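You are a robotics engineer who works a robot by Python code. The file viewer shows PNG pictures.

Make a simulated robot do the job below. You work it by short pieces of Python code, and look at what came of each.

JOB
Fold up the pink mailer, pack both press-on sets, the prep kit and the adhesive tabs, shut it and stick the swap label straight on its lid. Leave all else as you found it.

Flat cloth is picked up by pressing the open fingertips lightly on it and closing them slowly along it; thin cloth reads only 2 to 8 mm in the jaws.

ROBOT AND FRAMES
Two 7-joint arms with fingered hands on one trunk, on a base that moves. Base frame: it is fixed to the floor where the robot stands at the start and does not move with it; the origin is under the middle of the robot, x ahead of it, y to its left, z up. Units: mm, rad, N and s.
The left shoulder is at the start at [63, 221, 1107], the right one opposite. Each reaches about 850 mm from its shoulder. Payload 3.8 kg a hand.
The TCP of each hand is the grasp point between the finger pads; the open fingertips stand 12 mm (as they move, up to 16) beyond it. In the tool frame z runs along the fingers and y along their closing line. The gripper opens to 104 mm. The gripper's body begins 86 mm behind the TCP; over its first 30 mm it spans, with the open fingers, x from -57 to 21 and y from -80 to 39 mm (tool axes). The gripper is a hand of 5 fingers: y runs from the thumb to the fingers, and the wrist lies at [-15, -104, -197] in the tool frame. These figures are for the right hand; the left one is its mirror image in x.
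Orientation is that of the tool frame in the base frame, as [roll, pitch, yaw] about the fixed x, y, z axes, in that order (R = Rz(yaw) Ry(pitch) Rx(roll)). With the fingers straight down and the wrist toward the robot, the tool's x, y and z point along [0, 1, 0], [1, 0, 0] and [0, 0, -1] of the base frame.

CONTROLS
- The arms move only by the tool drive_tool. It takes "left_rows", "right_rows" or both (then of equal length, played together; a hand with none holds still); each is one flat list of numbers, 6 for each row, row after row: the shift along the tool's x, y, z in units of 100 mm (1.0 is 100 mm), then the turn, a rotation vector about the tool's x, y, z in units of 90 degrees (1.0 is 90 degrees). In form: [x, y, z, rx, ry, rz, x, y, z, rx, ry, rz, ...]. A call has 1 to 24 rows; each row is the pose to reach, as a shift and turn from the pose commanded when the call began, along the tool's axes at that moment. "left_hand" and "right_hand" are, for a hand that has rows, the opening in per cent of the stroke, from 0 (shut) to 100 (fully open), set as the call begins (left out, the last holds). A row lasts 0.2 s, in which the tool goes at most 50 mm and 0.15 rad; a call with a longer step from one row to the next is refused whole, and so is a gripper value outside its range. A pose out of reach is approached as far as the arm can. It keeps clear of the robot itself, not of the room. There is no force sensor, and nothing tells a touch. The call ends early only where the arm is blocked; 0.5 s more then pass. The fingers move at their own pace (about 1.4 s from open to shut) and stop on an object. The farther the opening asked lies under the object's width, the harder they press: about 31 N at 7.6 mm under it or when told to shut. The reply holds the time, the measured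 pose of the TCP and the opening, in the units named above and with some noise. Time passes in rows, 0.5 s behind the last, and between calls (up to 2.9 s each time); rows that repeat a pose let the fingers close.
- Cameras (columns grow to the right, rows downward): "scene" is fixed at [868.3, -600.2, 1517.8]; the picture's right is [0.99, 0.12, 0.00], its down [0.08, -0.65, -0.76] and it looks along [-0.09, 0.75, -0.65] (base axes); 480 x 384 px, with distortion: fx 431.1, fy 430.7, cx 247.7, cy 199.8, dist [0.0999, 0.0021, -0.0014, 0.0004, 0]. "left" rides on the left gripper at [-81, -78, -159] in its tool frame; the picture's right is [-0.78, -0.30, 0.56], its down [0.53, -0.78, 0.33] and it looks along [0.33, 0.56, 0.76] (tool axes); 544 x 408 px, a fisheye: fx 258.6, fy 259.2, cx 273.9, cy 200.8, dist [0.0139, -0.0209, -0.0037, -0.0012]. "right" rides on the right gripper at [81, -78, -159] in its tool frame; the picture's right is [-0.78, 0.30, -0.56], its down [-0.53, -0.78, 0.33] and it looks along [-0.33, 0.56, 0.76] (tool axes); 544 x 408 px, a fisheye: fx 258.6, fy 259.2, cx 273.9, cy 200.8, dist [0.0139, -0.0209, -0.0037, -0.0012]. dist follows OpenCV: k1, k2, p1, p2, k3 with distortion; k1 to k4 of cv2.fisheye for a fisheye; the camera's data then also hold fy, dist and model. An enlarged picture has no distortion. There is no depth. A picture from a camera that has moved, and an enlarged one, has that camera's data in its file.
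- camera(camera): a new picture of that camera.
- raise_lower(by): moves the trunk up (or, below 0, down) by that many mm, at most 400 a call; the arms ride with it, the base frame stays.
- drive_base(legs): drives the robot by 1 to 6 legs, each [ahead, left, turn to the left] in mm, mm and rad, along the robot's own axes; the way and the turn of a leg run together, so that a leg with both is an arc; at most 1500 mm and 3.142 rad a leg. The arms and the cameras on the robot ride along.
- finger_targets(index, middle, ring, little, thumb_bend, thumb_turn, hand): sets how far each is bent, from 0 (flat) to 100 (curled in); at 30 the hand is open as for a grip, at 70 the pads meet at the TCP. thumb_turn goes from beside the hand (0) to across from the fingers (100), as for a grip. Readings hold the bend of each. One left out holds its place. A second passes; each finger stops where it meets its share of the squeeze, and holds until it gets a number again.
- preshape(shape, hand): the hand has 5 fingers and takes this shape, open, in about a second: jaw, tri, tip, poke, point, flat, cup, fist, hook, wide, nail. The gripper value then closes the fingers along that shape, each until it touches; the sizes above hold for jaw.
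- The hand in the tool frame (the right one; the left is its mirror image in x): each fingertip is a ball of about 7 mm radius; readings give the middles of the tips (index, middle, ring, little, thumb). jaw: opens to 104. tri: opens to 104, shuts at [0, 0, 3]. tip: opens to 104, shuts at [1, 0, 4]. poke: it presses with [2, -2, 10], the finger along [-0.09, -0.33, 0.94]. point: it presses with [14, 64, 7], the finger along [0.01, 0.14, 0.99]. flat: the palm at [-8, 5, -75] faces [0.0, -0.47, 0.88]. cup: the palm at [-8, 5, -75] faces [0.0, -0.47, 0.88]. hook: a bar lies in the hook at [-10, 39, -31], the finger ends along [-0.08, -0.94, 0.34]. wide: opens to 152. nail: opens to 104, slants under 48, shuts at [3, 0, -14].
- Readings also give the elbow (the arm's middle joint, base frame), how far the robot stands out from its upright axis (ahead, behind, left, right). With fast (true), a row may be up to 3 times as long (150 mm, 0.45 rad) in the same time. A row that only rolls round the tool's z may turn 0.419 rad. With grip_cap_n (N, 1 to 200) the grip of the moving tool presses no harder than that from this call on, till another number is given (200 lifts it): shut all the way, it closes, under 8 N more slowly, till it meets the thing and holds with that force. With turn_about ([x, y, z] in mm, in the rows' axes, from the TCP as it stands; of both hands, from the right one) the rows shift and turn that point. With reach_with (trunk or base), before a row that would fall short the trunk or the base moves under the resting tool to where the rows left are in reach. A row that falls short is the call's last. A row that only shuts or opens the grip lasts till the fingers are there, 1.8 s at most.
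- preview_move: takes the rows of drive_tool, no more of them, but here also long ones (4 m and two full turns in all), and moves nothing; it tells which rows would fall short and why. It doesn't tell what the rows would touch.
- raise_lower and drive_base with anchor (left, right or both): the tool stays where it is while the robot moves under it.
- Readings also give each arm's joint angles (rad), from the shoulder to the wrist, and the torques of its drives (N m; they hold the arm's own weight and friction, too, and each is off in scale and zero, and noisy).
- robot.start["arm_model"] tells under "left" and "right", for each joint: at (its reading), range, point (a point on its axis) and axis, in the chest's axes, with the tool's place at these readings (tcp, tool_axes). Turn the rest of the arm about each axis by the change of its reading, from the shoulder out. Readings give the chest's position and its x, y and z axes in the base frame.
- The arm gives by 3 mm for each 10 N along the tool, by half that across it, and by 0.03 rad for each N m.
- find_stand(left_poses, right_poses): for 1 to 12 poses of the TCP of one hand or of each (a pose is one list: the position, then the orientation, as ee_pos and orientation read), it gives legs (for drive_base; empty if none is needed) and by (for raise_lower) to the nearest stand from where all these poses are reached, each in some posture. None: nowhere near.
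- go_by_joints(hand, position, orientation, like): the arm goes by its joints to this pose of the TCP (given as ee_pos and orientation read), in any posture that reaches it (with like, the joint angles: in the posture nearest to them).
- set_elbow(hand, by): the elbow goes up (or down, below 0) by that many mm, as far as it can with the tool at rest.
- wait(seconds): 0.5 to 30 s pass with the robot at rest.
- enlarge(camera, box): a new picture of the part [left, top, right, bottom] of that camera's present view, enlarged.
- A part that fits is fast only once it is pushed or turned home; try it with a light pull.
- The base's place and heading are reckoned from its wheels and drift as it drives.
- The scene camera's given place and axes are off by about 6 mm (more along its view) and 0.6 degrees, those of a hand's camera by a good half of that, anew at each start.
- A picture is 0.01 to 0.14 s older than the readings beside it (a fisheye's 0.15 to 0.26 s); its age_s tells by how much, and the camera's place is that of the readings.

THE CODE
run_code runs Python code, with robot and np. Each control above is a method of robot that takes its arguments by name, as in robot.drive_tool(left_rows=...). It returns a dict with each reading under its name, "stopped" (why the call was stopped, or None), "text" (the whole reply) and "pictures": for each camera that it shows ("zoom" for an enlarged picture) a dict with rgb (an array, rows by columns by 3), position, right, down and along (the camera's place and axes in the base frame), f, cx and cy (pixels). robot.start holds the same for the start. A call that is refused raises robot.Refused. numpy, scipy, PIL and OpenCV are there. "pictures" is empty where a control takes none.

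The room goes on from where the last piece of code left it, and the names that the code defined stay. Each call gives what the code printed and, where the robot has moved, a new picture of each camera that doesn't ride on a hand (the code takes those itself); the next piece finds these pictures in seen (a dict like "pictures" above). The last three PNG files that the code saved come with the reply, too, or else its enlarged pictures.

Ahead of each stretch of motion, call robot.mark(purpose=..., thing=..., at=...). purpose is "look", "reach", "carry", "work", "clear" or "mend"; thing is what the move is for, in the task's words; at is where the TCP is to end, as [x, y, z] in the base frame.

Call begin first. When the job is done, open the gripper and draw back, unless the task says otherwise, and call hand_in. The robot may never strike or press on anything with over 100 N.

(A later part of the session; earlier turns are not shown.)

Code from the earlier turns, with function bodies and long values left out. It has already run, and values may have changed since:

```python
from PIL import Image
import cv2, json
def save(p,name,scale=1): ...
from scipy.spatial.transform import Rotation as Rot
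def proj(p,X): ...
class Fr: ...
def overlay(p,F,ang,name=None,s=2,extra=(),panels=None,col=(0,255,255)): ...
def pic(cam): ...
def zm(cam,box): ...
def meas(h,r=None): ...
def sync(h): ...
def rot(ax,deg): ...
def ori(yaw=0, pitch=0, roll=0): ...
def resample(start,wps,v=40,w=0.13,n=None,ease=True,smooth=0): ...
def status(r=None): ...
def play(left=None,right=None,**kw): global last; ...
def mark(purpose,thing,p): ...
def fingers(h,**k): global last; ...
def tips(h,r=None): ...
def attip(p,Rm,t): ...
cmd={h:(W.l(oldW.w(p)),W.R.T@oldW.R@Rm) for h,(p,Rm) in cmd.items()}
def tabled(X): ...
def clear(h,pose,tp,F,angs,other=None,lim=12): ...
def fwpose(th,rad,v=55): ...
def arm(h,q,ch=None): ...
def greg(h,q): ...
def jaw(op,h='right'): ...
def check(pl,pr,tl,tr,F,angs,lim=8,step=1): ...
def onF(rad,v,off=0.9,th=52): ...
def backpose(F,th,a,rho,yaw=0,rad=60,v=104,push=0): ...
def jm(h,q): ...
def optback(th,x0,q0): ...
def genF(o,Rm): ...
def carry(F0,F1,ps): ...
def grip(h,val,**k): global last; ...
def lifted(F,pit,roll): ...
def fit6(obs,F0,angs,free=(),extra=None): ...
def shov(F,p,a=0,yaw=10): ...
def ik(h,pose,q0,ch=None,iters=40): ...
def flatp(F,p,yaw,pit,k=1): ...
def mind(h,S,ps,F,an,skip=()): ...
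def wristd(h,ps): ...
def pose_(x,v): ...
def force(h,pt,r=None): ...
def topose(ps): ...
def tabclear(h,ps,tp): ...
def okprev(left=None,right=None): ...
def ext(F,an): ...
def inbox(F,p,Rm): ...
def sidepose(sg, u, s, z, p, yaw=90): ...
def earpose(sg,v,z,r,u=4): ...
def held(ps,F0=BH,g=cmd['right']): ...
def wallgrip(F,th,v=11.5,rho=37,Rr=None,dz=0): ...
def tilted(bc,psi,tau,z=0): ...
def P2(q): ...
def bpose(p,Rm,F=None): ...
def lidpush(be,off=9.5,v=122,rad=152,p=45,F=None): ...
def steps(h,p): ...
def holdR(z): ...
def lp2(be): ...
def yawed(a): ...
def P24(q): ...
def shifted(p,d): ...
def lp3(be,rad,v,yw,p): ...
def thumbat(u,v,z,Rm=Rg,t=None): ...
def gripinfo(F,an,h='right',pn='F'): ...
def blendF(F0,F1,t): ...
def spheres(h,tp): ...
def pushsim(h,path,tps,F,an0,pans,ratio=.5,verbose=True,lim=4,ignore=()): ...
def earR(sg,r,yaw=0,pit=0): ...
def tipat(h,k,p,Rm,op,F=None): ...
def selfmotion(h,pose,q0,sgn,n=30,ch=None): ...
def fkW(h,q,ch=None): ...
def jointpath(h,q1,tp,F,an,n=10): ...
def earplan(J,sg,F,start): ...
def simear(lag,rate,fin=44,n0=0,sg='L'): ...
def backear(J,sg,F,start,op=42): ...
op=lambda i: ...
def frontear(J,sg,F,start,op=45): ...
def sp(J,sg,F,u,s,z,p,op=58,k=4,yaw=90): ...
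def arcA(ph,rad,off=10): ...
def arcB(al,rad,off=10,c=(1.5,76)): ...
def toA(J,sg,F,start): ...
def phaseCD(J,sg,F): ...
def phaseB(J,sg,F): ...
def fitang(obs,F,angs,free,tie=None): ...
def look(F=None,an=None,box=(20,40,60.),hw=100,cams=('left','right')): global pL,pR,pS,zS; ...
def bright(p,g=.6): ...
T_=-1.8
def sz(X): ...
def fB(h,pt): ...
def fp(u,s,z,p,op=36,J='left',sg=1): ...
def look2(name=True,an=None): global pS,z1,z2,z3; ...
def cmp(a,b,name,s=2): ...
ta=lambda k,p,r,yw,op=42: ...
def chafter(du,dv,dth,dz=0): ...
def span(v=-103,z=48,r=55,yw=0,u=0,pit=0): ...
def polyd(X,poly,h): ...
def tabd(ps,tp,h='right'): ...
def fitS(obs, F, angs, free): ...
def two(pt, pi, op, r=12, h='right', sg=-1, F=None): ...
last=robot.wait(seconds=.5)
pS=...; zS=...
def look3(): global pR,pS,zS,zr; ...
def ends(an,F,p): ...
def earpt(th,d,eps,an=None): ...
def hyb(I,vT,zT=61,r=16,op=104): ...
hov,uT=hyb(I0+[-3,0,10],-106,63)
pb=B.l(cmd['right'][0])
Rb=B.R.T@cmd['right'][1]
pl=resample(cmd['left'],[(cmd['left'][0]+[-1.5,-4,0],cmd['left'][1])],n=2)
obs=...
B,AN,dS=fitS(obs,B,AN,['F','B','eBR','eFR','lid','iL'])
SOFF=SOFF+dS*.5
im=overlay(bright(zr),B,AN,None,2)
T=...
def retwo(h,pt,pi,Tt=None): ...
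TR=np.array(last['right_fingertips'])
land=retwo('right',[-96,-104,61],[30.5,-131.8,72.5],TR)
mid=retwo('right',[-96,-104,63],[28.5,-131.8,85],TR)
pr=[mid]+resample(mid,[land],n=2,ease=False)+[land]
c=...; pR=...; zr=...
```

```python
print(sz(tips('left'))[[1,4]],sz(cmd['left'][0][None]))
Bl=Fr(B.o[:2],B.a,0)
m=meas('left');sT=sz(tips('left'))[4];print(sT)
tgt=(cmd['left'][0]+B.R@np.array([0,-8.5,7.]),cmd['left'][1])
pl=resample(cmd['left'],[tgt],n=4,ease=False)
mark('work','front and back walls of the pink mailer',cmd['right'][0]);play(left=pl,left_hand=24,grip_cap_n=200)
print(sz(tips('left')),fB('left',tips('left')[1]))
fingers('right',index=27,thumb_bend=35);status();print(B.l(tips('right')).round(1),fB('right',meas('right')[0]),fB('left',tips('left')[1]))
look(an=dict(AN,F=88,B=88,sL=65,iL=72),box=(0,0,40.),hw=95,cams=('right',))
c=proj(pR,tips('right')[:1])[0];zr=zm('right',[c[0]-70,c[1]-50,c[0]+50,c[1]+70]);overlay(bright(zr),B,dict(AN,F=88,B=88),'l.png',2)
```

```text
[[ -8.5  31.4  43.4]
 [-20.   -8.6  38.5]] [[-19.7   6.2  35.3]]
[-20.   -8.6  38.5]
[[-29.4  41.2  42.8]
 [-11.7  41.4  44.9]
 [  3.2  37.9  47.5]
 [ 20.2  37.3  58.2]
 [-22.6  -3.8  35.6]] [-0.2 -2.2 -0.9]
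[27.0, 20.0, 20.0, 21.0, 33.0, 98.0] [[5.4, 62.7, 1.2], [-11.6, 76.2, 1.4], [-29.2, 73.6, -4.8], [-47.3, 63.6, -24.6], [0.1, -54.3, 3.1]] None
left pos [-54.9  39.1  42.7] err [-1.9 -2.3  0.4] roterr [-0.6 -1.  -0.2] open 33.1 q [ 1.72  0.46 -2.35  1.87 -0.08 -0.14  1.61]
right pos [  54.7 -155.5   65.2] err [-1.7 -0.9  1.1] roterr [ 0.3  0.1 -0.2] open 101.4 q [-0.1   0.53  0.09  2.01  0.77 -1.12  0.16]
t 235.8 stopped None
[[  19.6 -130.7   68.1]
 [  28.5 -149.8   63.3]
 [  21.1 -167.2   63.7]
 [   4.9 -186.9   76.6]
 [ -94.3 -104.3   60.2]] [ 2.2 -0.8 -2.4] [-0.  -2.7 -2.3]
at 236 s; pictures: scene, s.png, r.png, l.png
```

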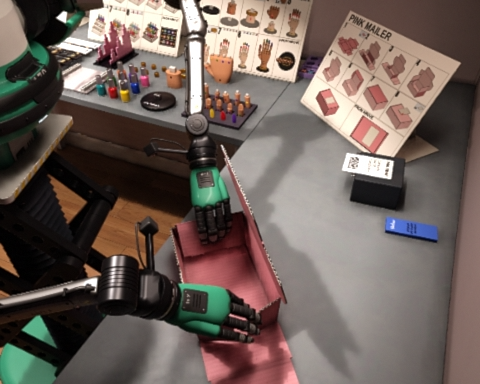

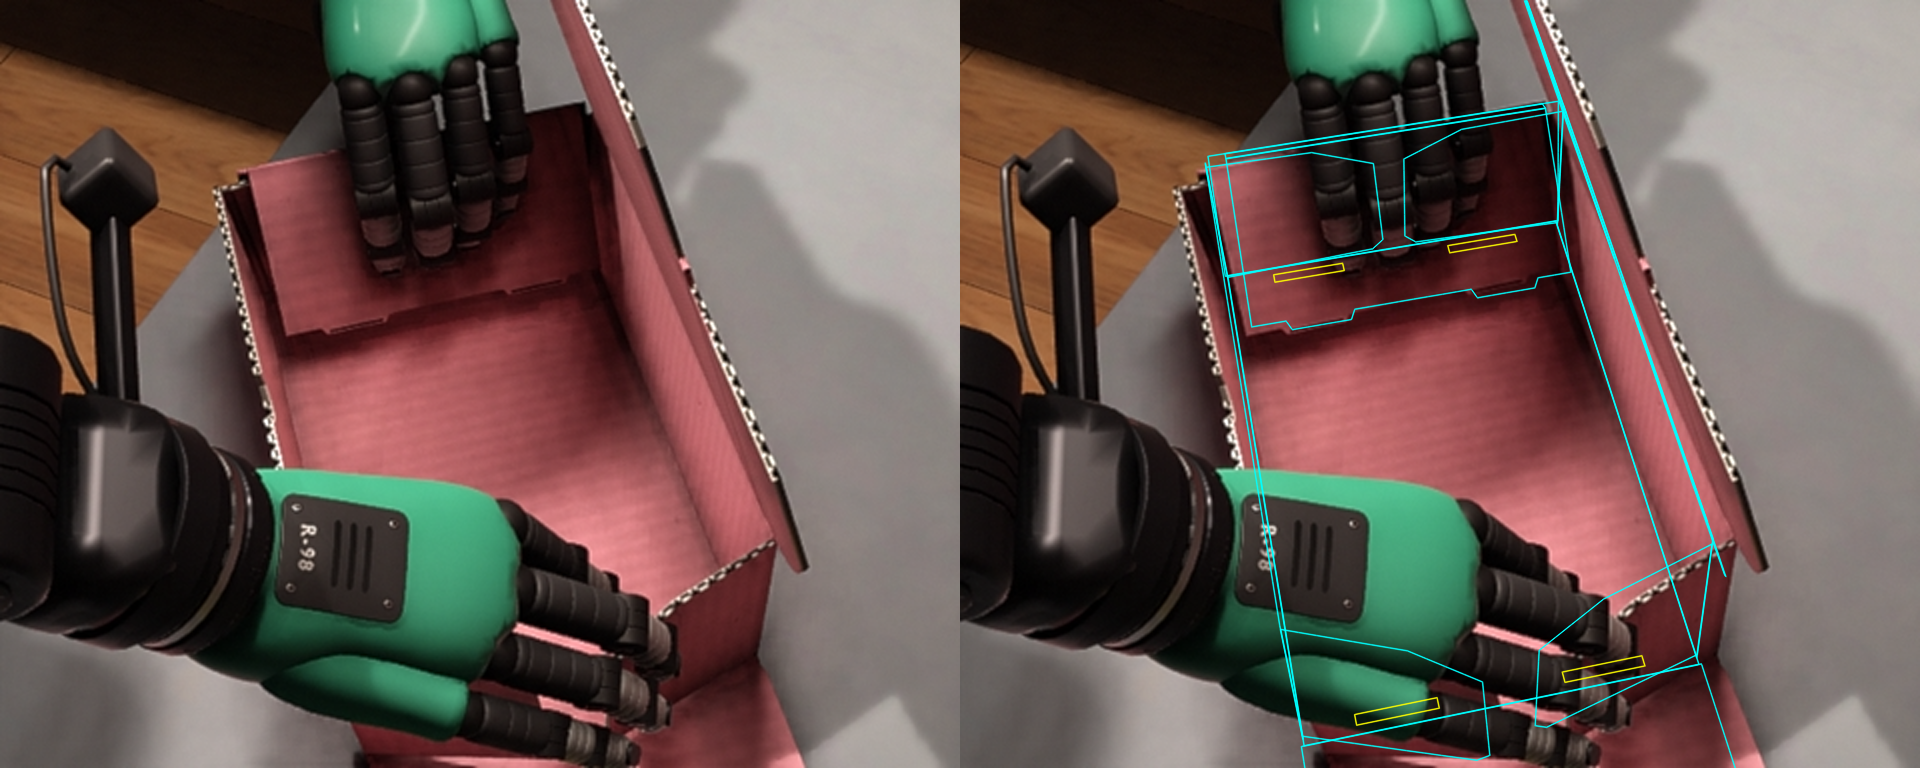

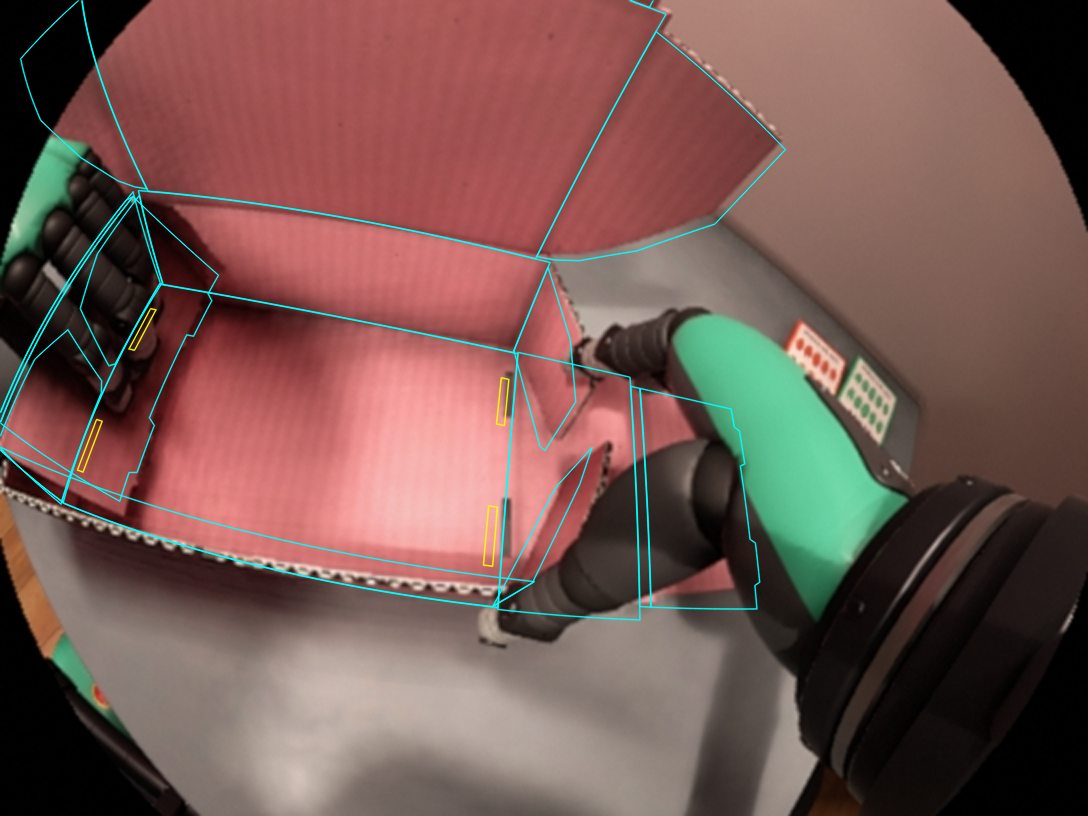

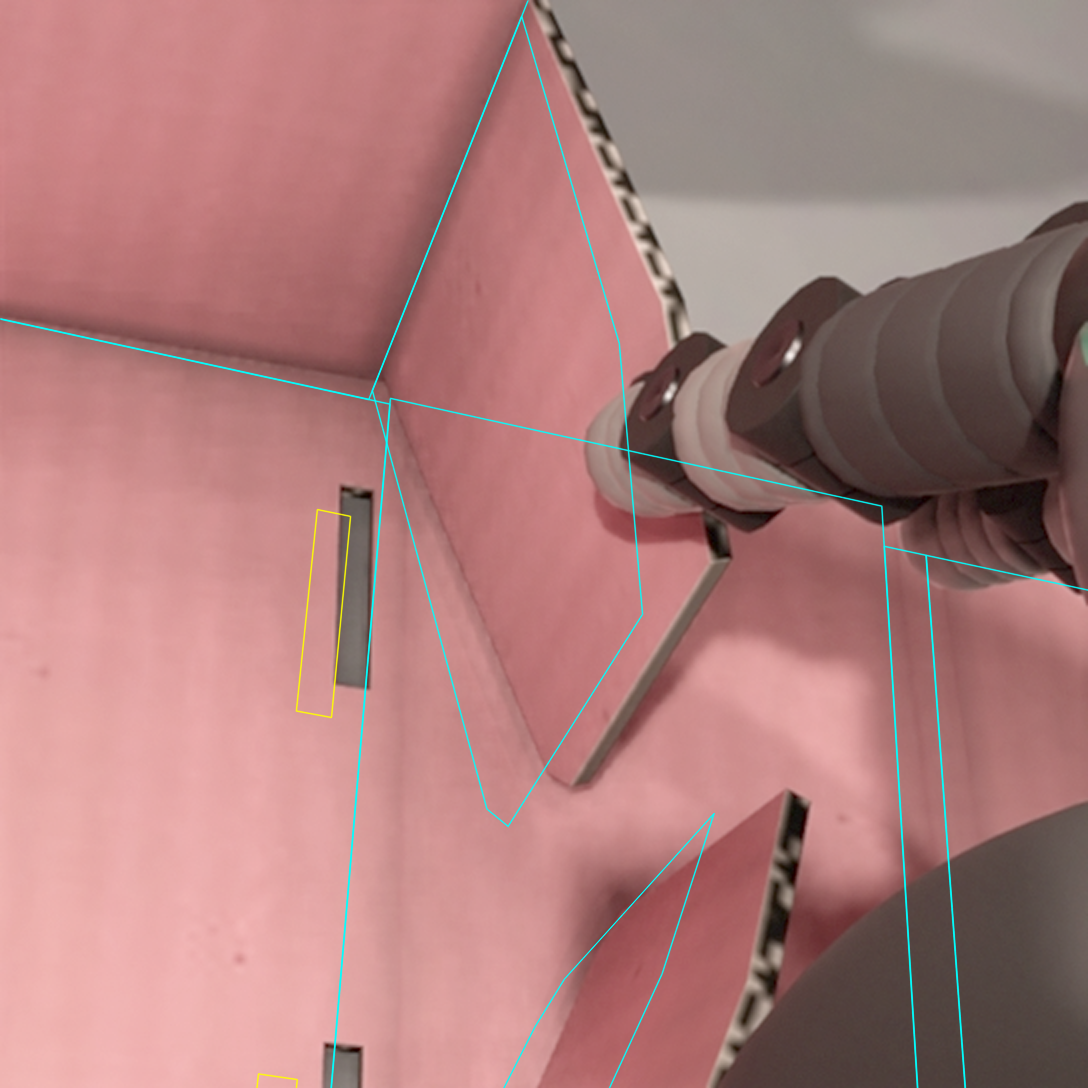

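```python
pL=pic('left')
obs=[(zS,'F',[-147.5,115.7,-.9],P2((217,187))),(zS,'oL',[-75.5,192.4,-.9],P2((239,175))),(zS,'oL',[75.5,192.4,-.9],P2((583,105))),(zS,'eBR',[145,-115.5,-.9],P2((773,543))),(zS,'iL',[68.4,270,T_],P2((597,271))),(zS,'iL',[-68.4,270,T_],P2((286,334))),(zS,'dR',[211.1,-171.4,-.9],P2((806,568))),(zS,'lid',[292.3,-108,-.9],P2((685,263))),(zS,'base',[74.5,-117,-1],P2((757,656))),
(zr,'base',[39.2,-112.25],P2((354,588))),(zr,'base',[74.5,-115.5],P2((385,380))),(zr,'eBR',[129.2,-185.4,-.9],P2((721,558))),(zr,'eBR',[142.2,-160.2,-.9],P2((672,297))),(zr,'eBR',[81.8,-185.4,-.9],P2((580,786))),(zr,'eFR',[-129.2,-185.5,-.9],P2((798,797))),
(pR,'base',[-39.2,-112.25],P2((505,528))),(pR,'dR',[262.9,-171.1],P2((785,143))),(pR,'F',[-147.5,115.7,-.9],P2((2,490))),(pR,'iL',[68.4,270,T_],P2((219,276))),(pR,'iL',[-68.4,270,T_],P2((127,514)))]
B,AN,dS=fitS(obs,B,dict(AN,B=87,sL=65,iL=72),['F','B','eBR','eFR','lid','iL','oL']);SOFF=SOFF+dS*.5
print(B.l(tips('right')).round(1));print(sz(tips('left')))
overlay(bright(pL),B,AN,'l.png',2);overlay(bright(pR),B,AN,'r.png',2)
c=proj(pL,tips('right')[4:])[0];zl=zm('left',[c[0]-70,c[1]-40,c[0]+70,c[1]+100]);overlay(bright(zl),B,AN,'s.png',2)
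```

```text
pose [ 24.  -39.3] 37.7 dS [-0.5 -4.5  2.5] {'F': 82.1, 'B': 87.1, 'eBR': 71.9, 'eFR': 68.2, 'lid': 17.1, 'iL': 71.9, 'oL': 87.8} res [1.  3.2 2.3 0.9 3.  2.2 1.4 2.6 1.2 0.3 0.6 0.4 0.6 0.5 0.4 1.2 1.1 3.1
 1.7 2. ]
[[  14.3 -125.3   68.1]
 [  22.2 -145.    63.3]
 [  13.8 -161.8   63.7]
 [  -3.5 -180.6   76.6]
 [ -97.9  -92.6   60.2]]
[[-22.4  35.3  43.9]
 [ -4.8  34.8  44.3]
 [ 10.5  33.5  47.1]
 [ 27.1  32.4  58.6]
 [-12.4 -11.5  35.3]]
at 236 s; pictures: l.png, r.png, s.png
```

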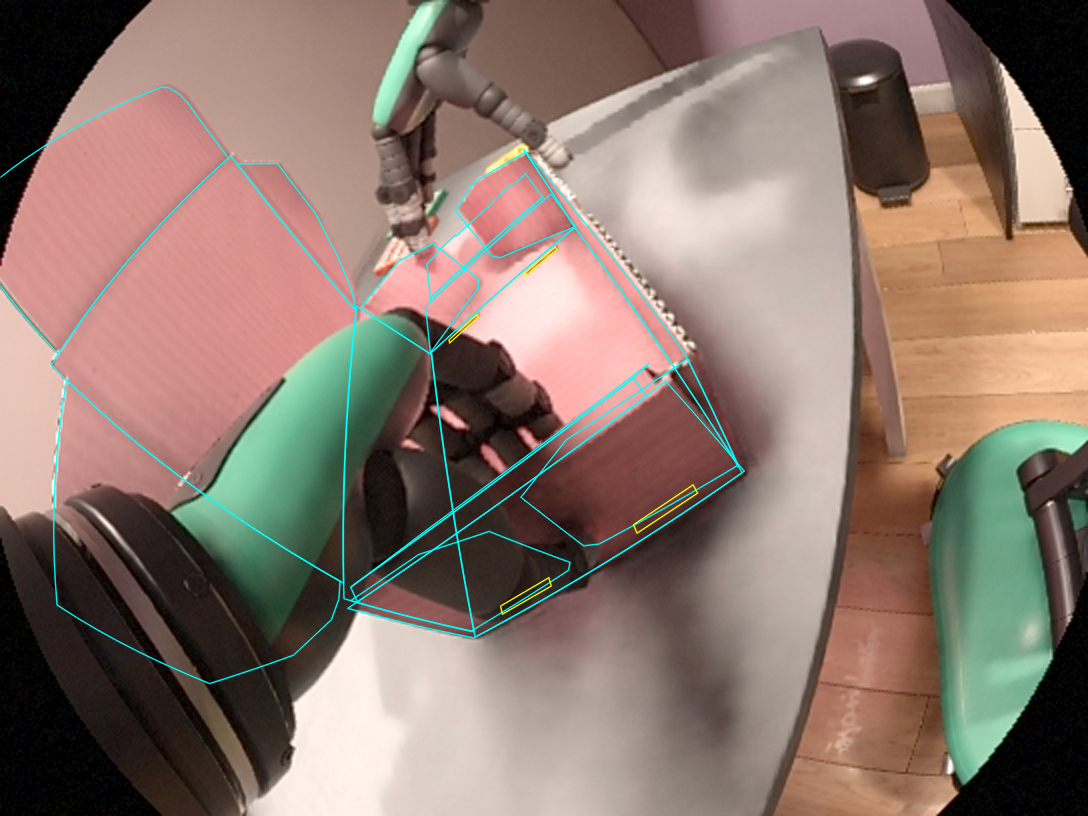

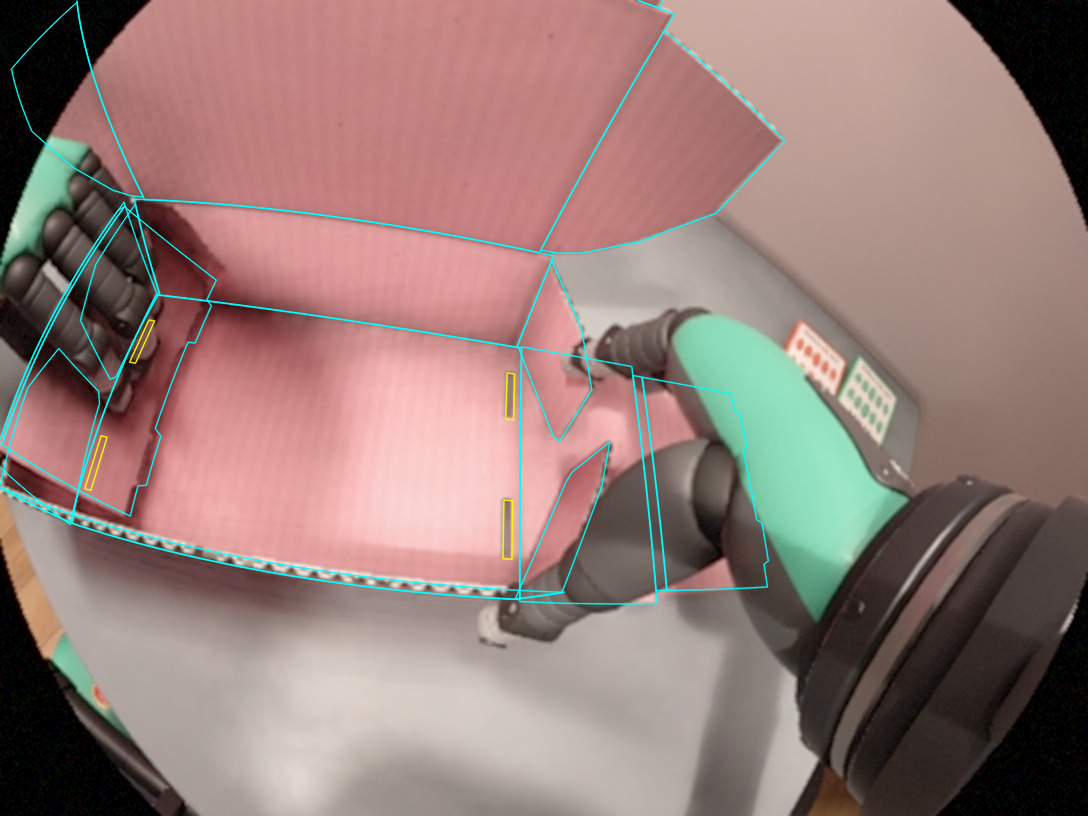

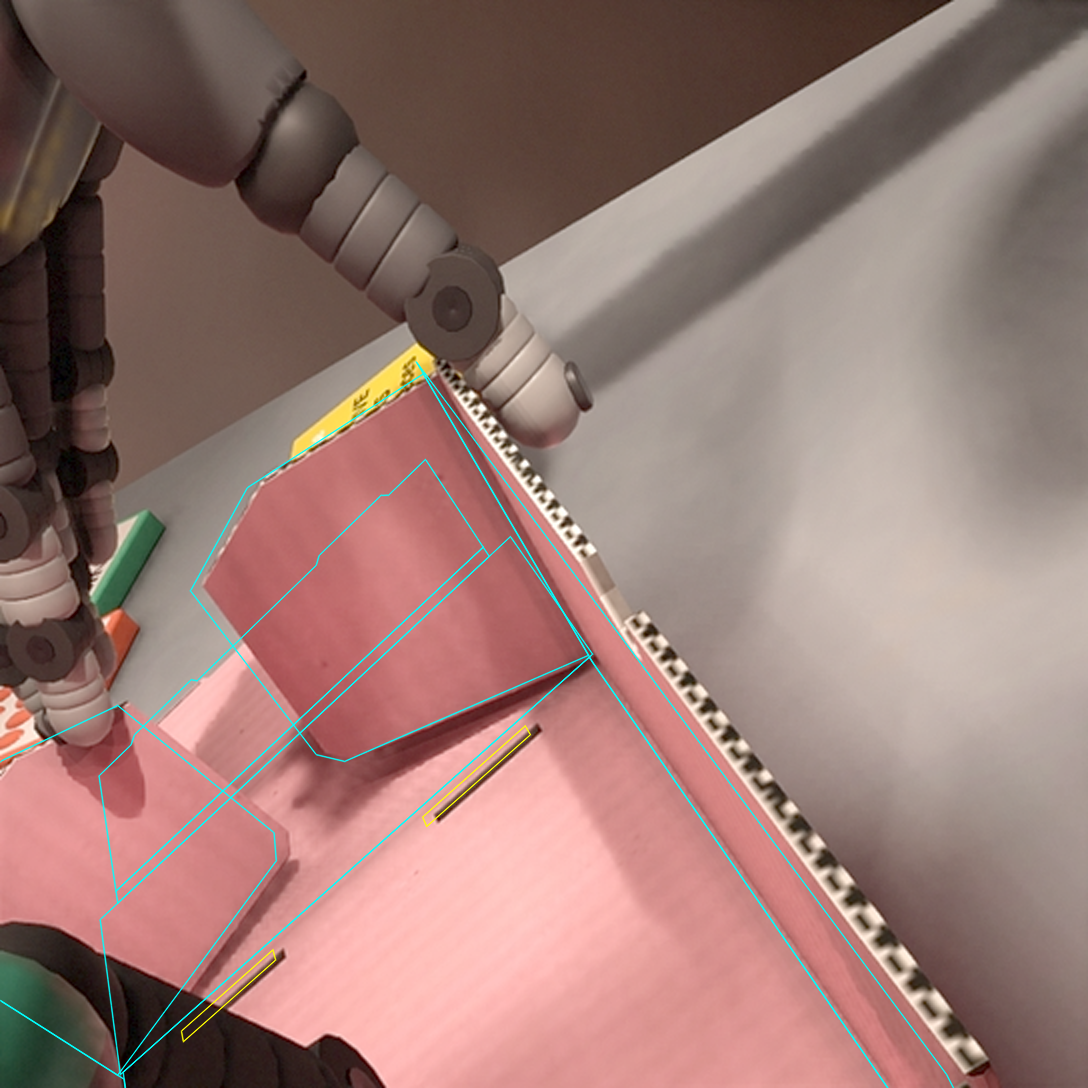

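```python
pb=B.l(cmd['right'][0]);Rb=B.R.T@cmd['right'][1];print(pb.round(1))
w=[bpose(pb+[-2,3,12],rot('y',-7)@Rb),bpose([-52,-88,84],earR(-1,9,10,12)),bpose([-68,-52,76],earR(-1,3,3,5)),bpose([-79,-36,60],ori(0,-3)),bpose([-81.5,-34,46],ori(0,-6))]
pr=resample(cmd['right'],w,v=16,w=.12,smooth=1);print(len(pr),steps('right',pr))
for i,p_ in enumerate(pr): print(i,B.l(p_[0]).round(),clear('right',p_,jaw(max(62,104-i*8)),B,AN,('left',meas('left'),last['left_fingertips']),6))
if okprev(right=pr):
    mark('reach','front wall of the pink mailer',pr[-1][0]);play(right=pr,right_hand=60,grip_cap_n=200)
    grip('right',0);print(B.l(tips('right')).round(1))
    look(box=(0,20,40.),hw=95)
```

```text
[ -45.  -111.    64.1]
9 (np.float64(14.8), np.float64(0.114))
0 [ -46. -108.   71.] eBR/middle:4
1 [ -48. -102.   77.] 
2 [-52. -91.  81.] 
3 [-56. -78.  81.] 
4 [-62. -65.  79.] 
5 [-68. -52.  74.] 
6 [-75. -43.  65.] 
7 [-79. -37.  55.] 
8 [-82. -34.  46.] 
right opening 0.0 [[5.4, 7.0, 3.9], [-9.5, 7.8, 1.8], [-28.6, 7.0, 1.0], [-41.6, 5.2, -11.8], [-0.5, -5.4, 3.4]] 240.9
[[-75.2 -26.   41.9]
 [-74.1 -40.9  43.9]
 [-74.8 -60.   44.8]
 [-75.3 -73.   57.7]
 [-87.4 -31.9  43.7]]
at 241 s; pictures: scene, s.png, l.png, r.png
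```

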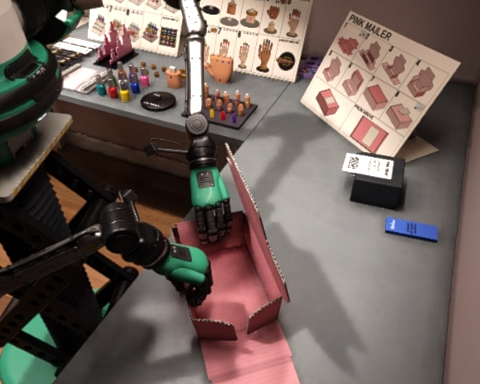

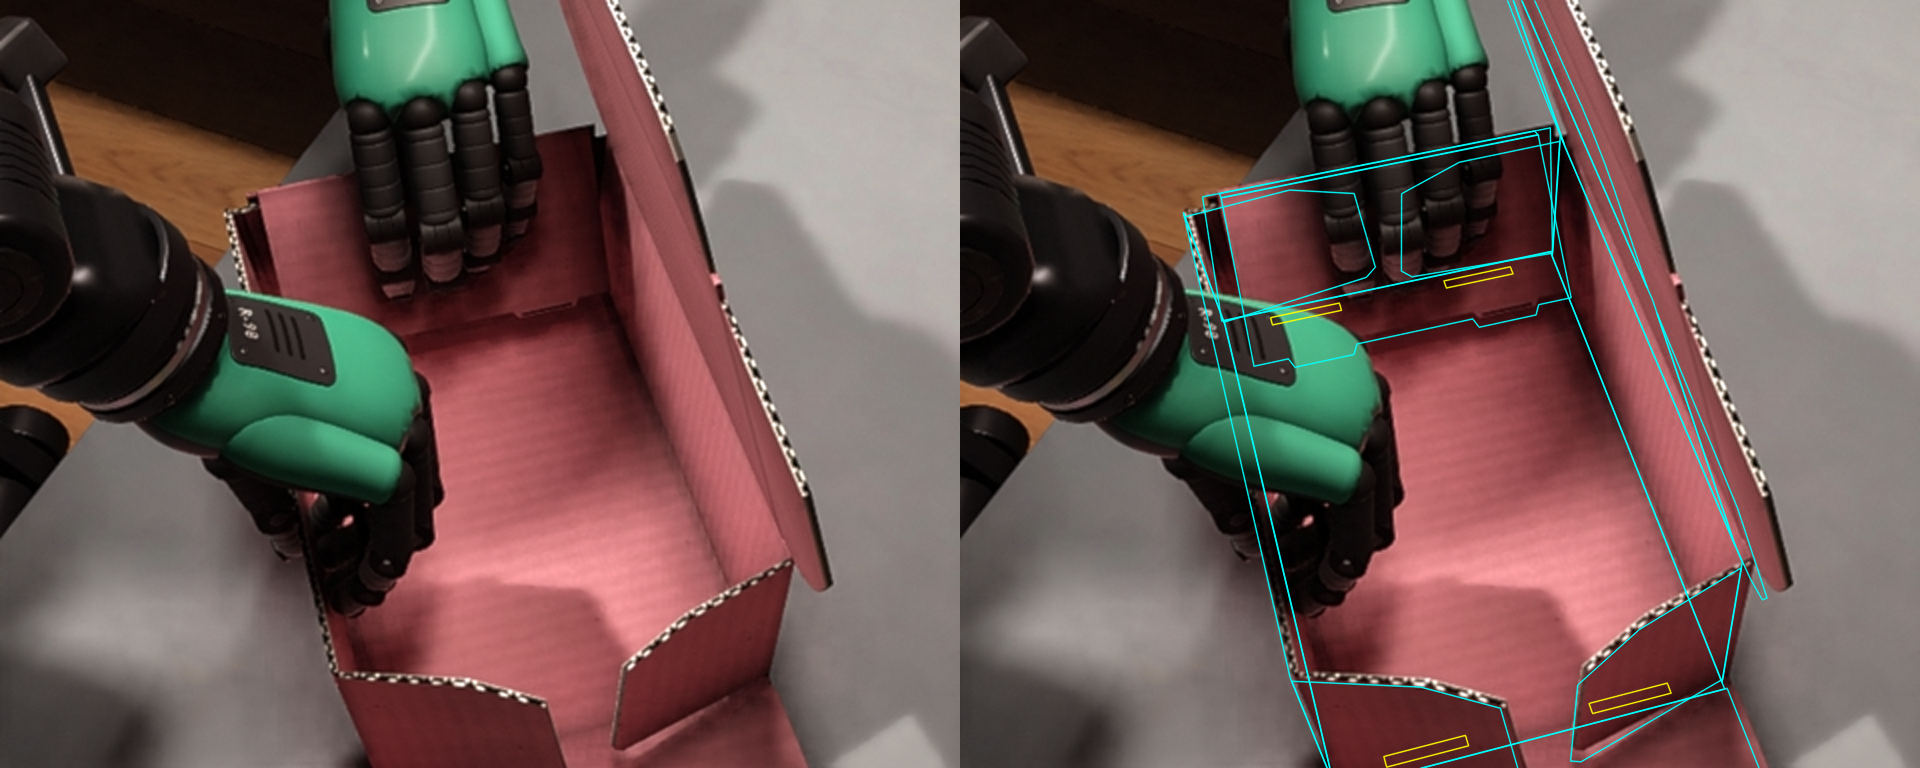

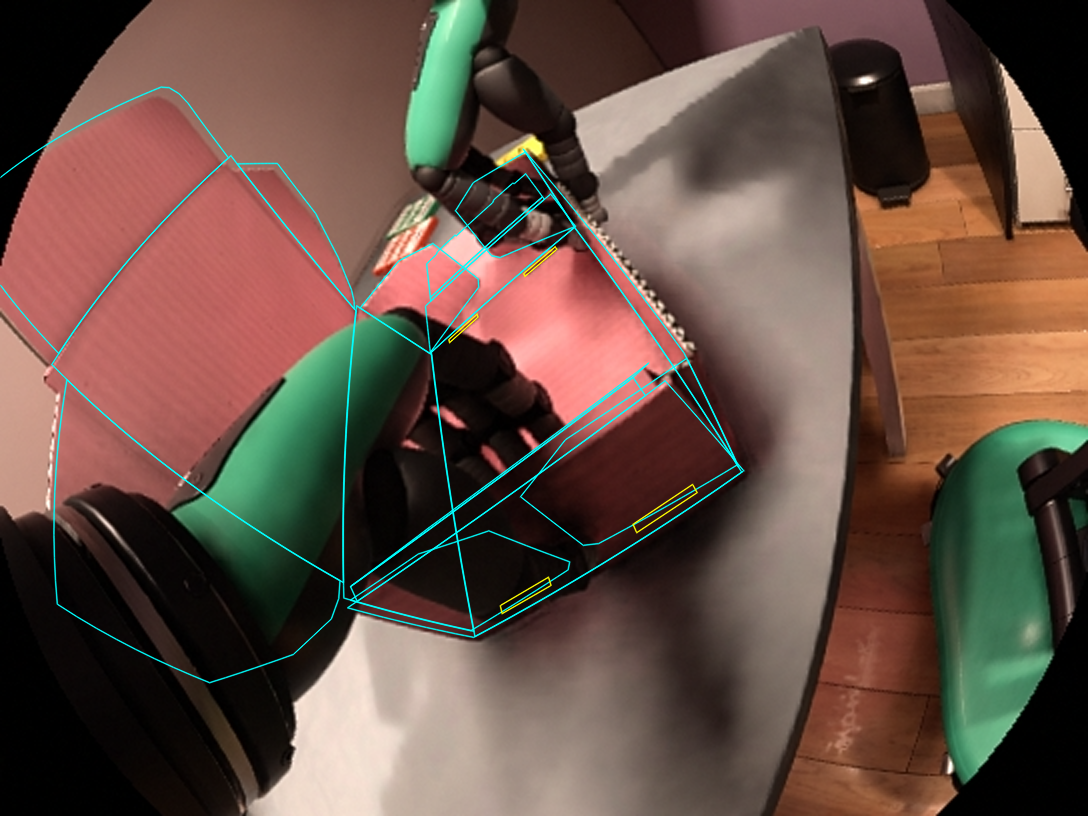

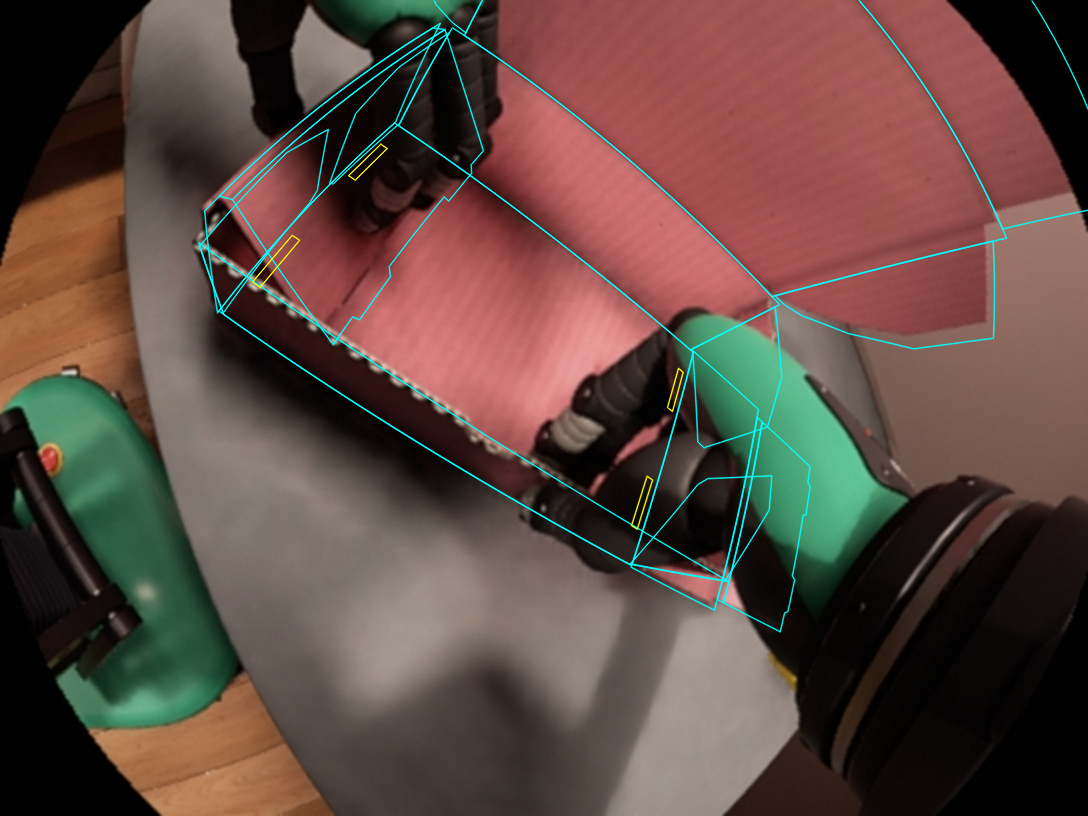

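```python
w=[bpose([-78,-34,42],ori(0,-8)),bpose([-76,-34,38],ori(0,-9))]
pr=resample(cmd['right'],w,n=3,ease=False)
print(sz(np.array(last['left_fingertips'])@cmd['left'][1].T+cmd['left'][0])[[1,4]])
a=sp('left',1,B,-10,-10.5,32,8,20);b=sp('left',1,B,-10,-10.2,31,8,10);c_=sp('left',1,B,-10,-10.2,29,-5,10)
pl=resample(cmd['left'],[a],n=2,ease=False)+[a]
if okprev(left=pl+[b,c_],right=pr):
    mark('work','left inner flap of the pink mailer',c_[0]);play(right=pr)
    play(left=pl,left_hand=13,grip_cap_n=14)
    play(left=resample(cmd['left'],[b],n=2,ease=False)+[b]*3,left_hand=0,grip_cap_n=14);print(last['left_opening'],sz(tips('left'))[[1,4]])
    if last['left_opening']<18: play(left=resample(cmd['left'],[c_],n=3,ease=False))
    status();print(sz(tips('left')),last['left_fingertips']);print(fB('left',tips('left')[1]),fB('right',meas('right')[0]))
    look3();c=proj(pR,B.w(np.array([[-45,112,40.]])))[0];z_=zm('right',[c[0]-45,c[1]-45,c[0]+45,c[1]+45]);save(bright(z_,.45),'r.png',2)
```

```text
[[ -1.8  34.2  43.3]
 [-10.6 -14.   35.3]]
15.7 [[ -2.1  11.   37. ]
 [-12.7  -9.6  34.6]]
left pos [-56.2  47.8  36.2] err [-1.6  2.   5.3] roterr [-0.5 -0.9 -0. ] open 13.6 q [ 1.93  0.11 -2.56  1.8   0.46 -0.14  1.51]
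right pos [ -15.9 -112.    46.4] err [-0.6  0.6  8.4] roterr [ 0.1 -0.5  0.1] open 0.0 q [-0.04  0.56 -0.21  2.13  0.5  -1.36  0.07]
t 245.9 stopped None
[[-16.4  12.6  33. ]
 [  0.8  12.4  35. ]
 [ 16.8  20.7  36.5]
 [ 32.8  15.4  46.7]
 [ -9.   -8.1  34.4]] [[-6.3, 12.3, 2.3], [11.0, 11.9, 0.4], [27.0, 20.1, -1.5], [43.0, 14.1, -11.2], [1.2, -8.5, 2.4]]
[-1.9 -4.9 -6.5] [  2.1   0.3 -17.7]
at 246 s; pictures: scene, s.png, r.png
```

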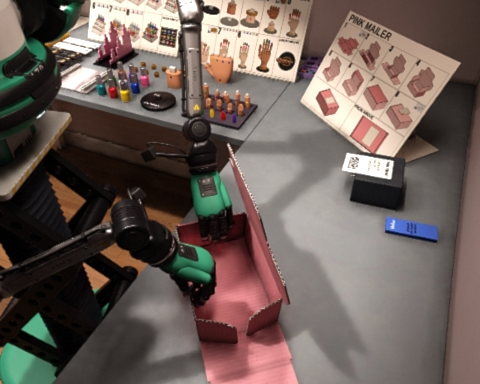

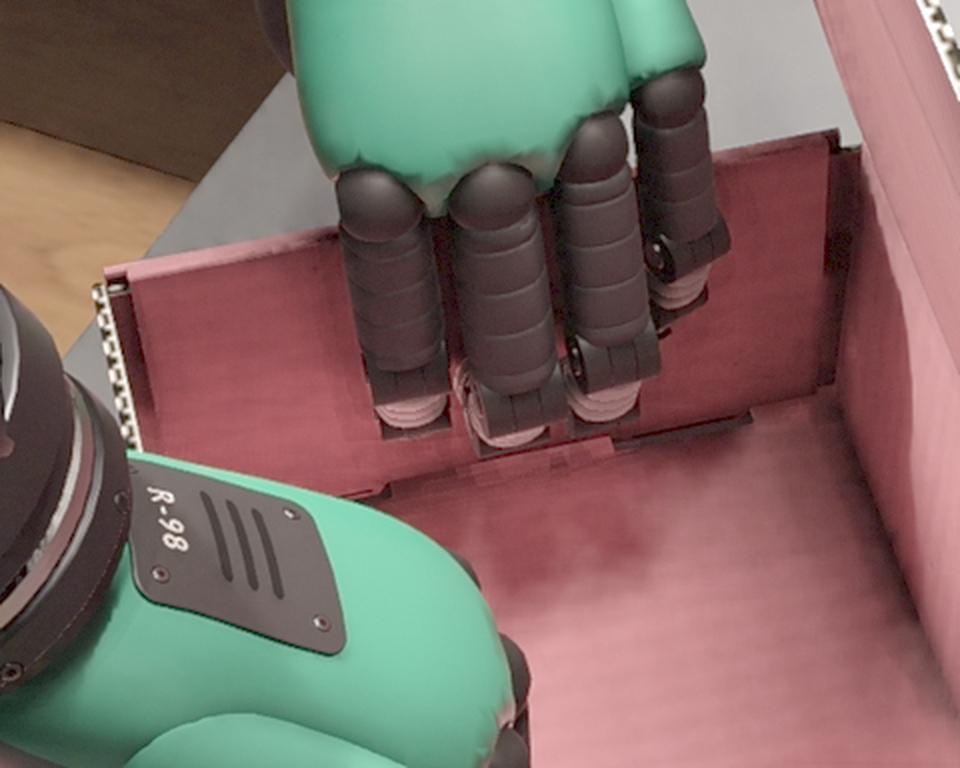

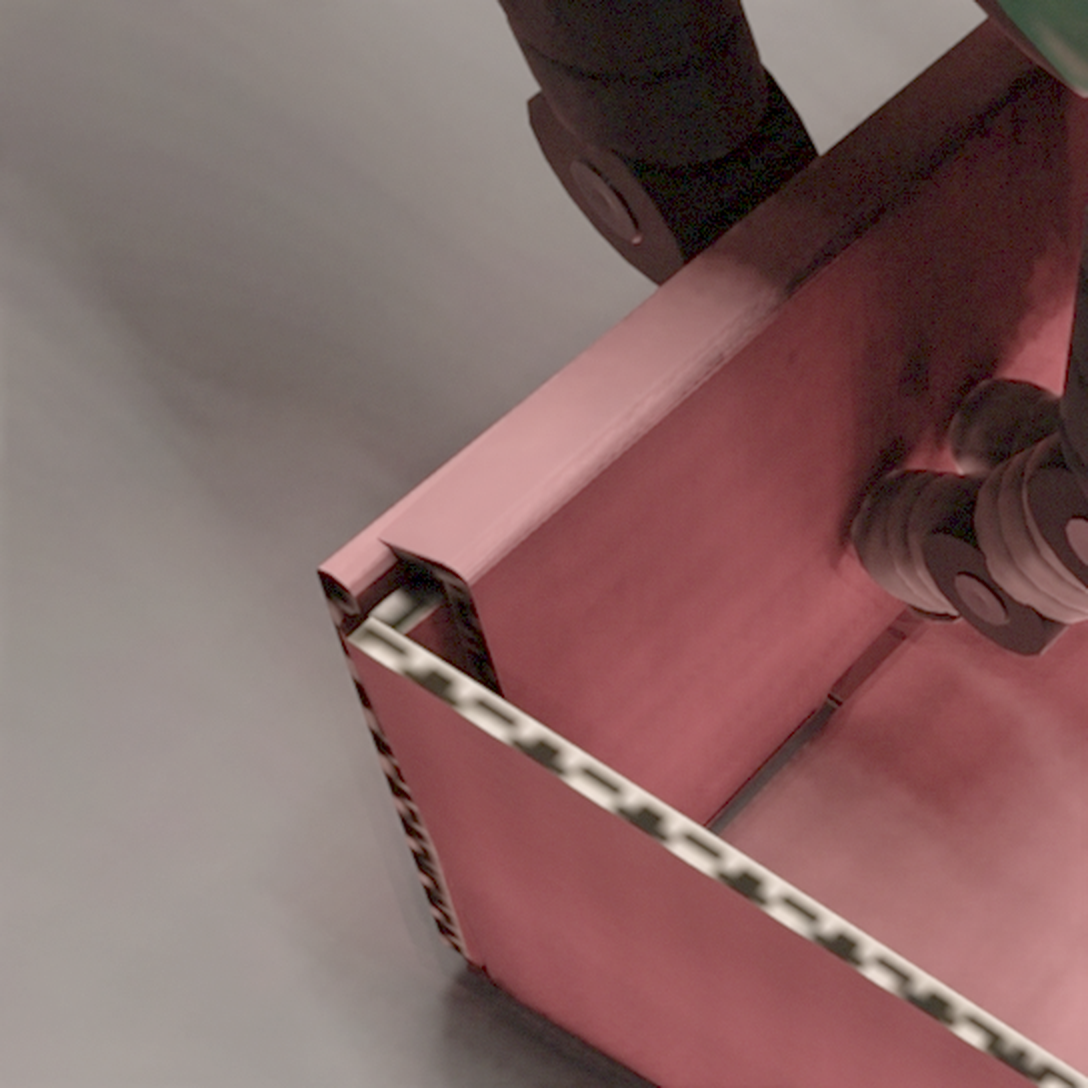

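```python
c=proj(z_,B.w(np.array([[-30,111,0.]])))[0];print(c)
im=bright(z_,.5)['rgb'];crop=im[300:430,330:470];Image.fromarray(crop).resize((1120,1040),Image.BICUBIC).save('r.png')
c=proj(pS,B.w(np.array([[45,112,3.]])))[0];zq=shifted(zm('scene',[c[0]-40,c[1]-32,c[0]+40,c[1]+32]),SOFF)
im=bright(zq,.4)['rgb'][140:250,170:320].astype(float);im=np.clip((im-im.min())/(np.percentile(im,99)-im.min())*255,0,255).astype(np.uint8);Image.fromarray(im).resize((1200,880),Image.BICUBIC).save('s.png')
pL=pic('left');c=proj(pL,B.w(np.array([[-65,114,60.]])))[0];zl=zm('left',[c[0]-45,c[1]-45,c[0]+45,c[1]+45]);save(bright(zl,.5),'l.png',2)
```

```text
[385.00887285 373.37694173]
at 246 s; pictures: r.png, s.png, l.png
```

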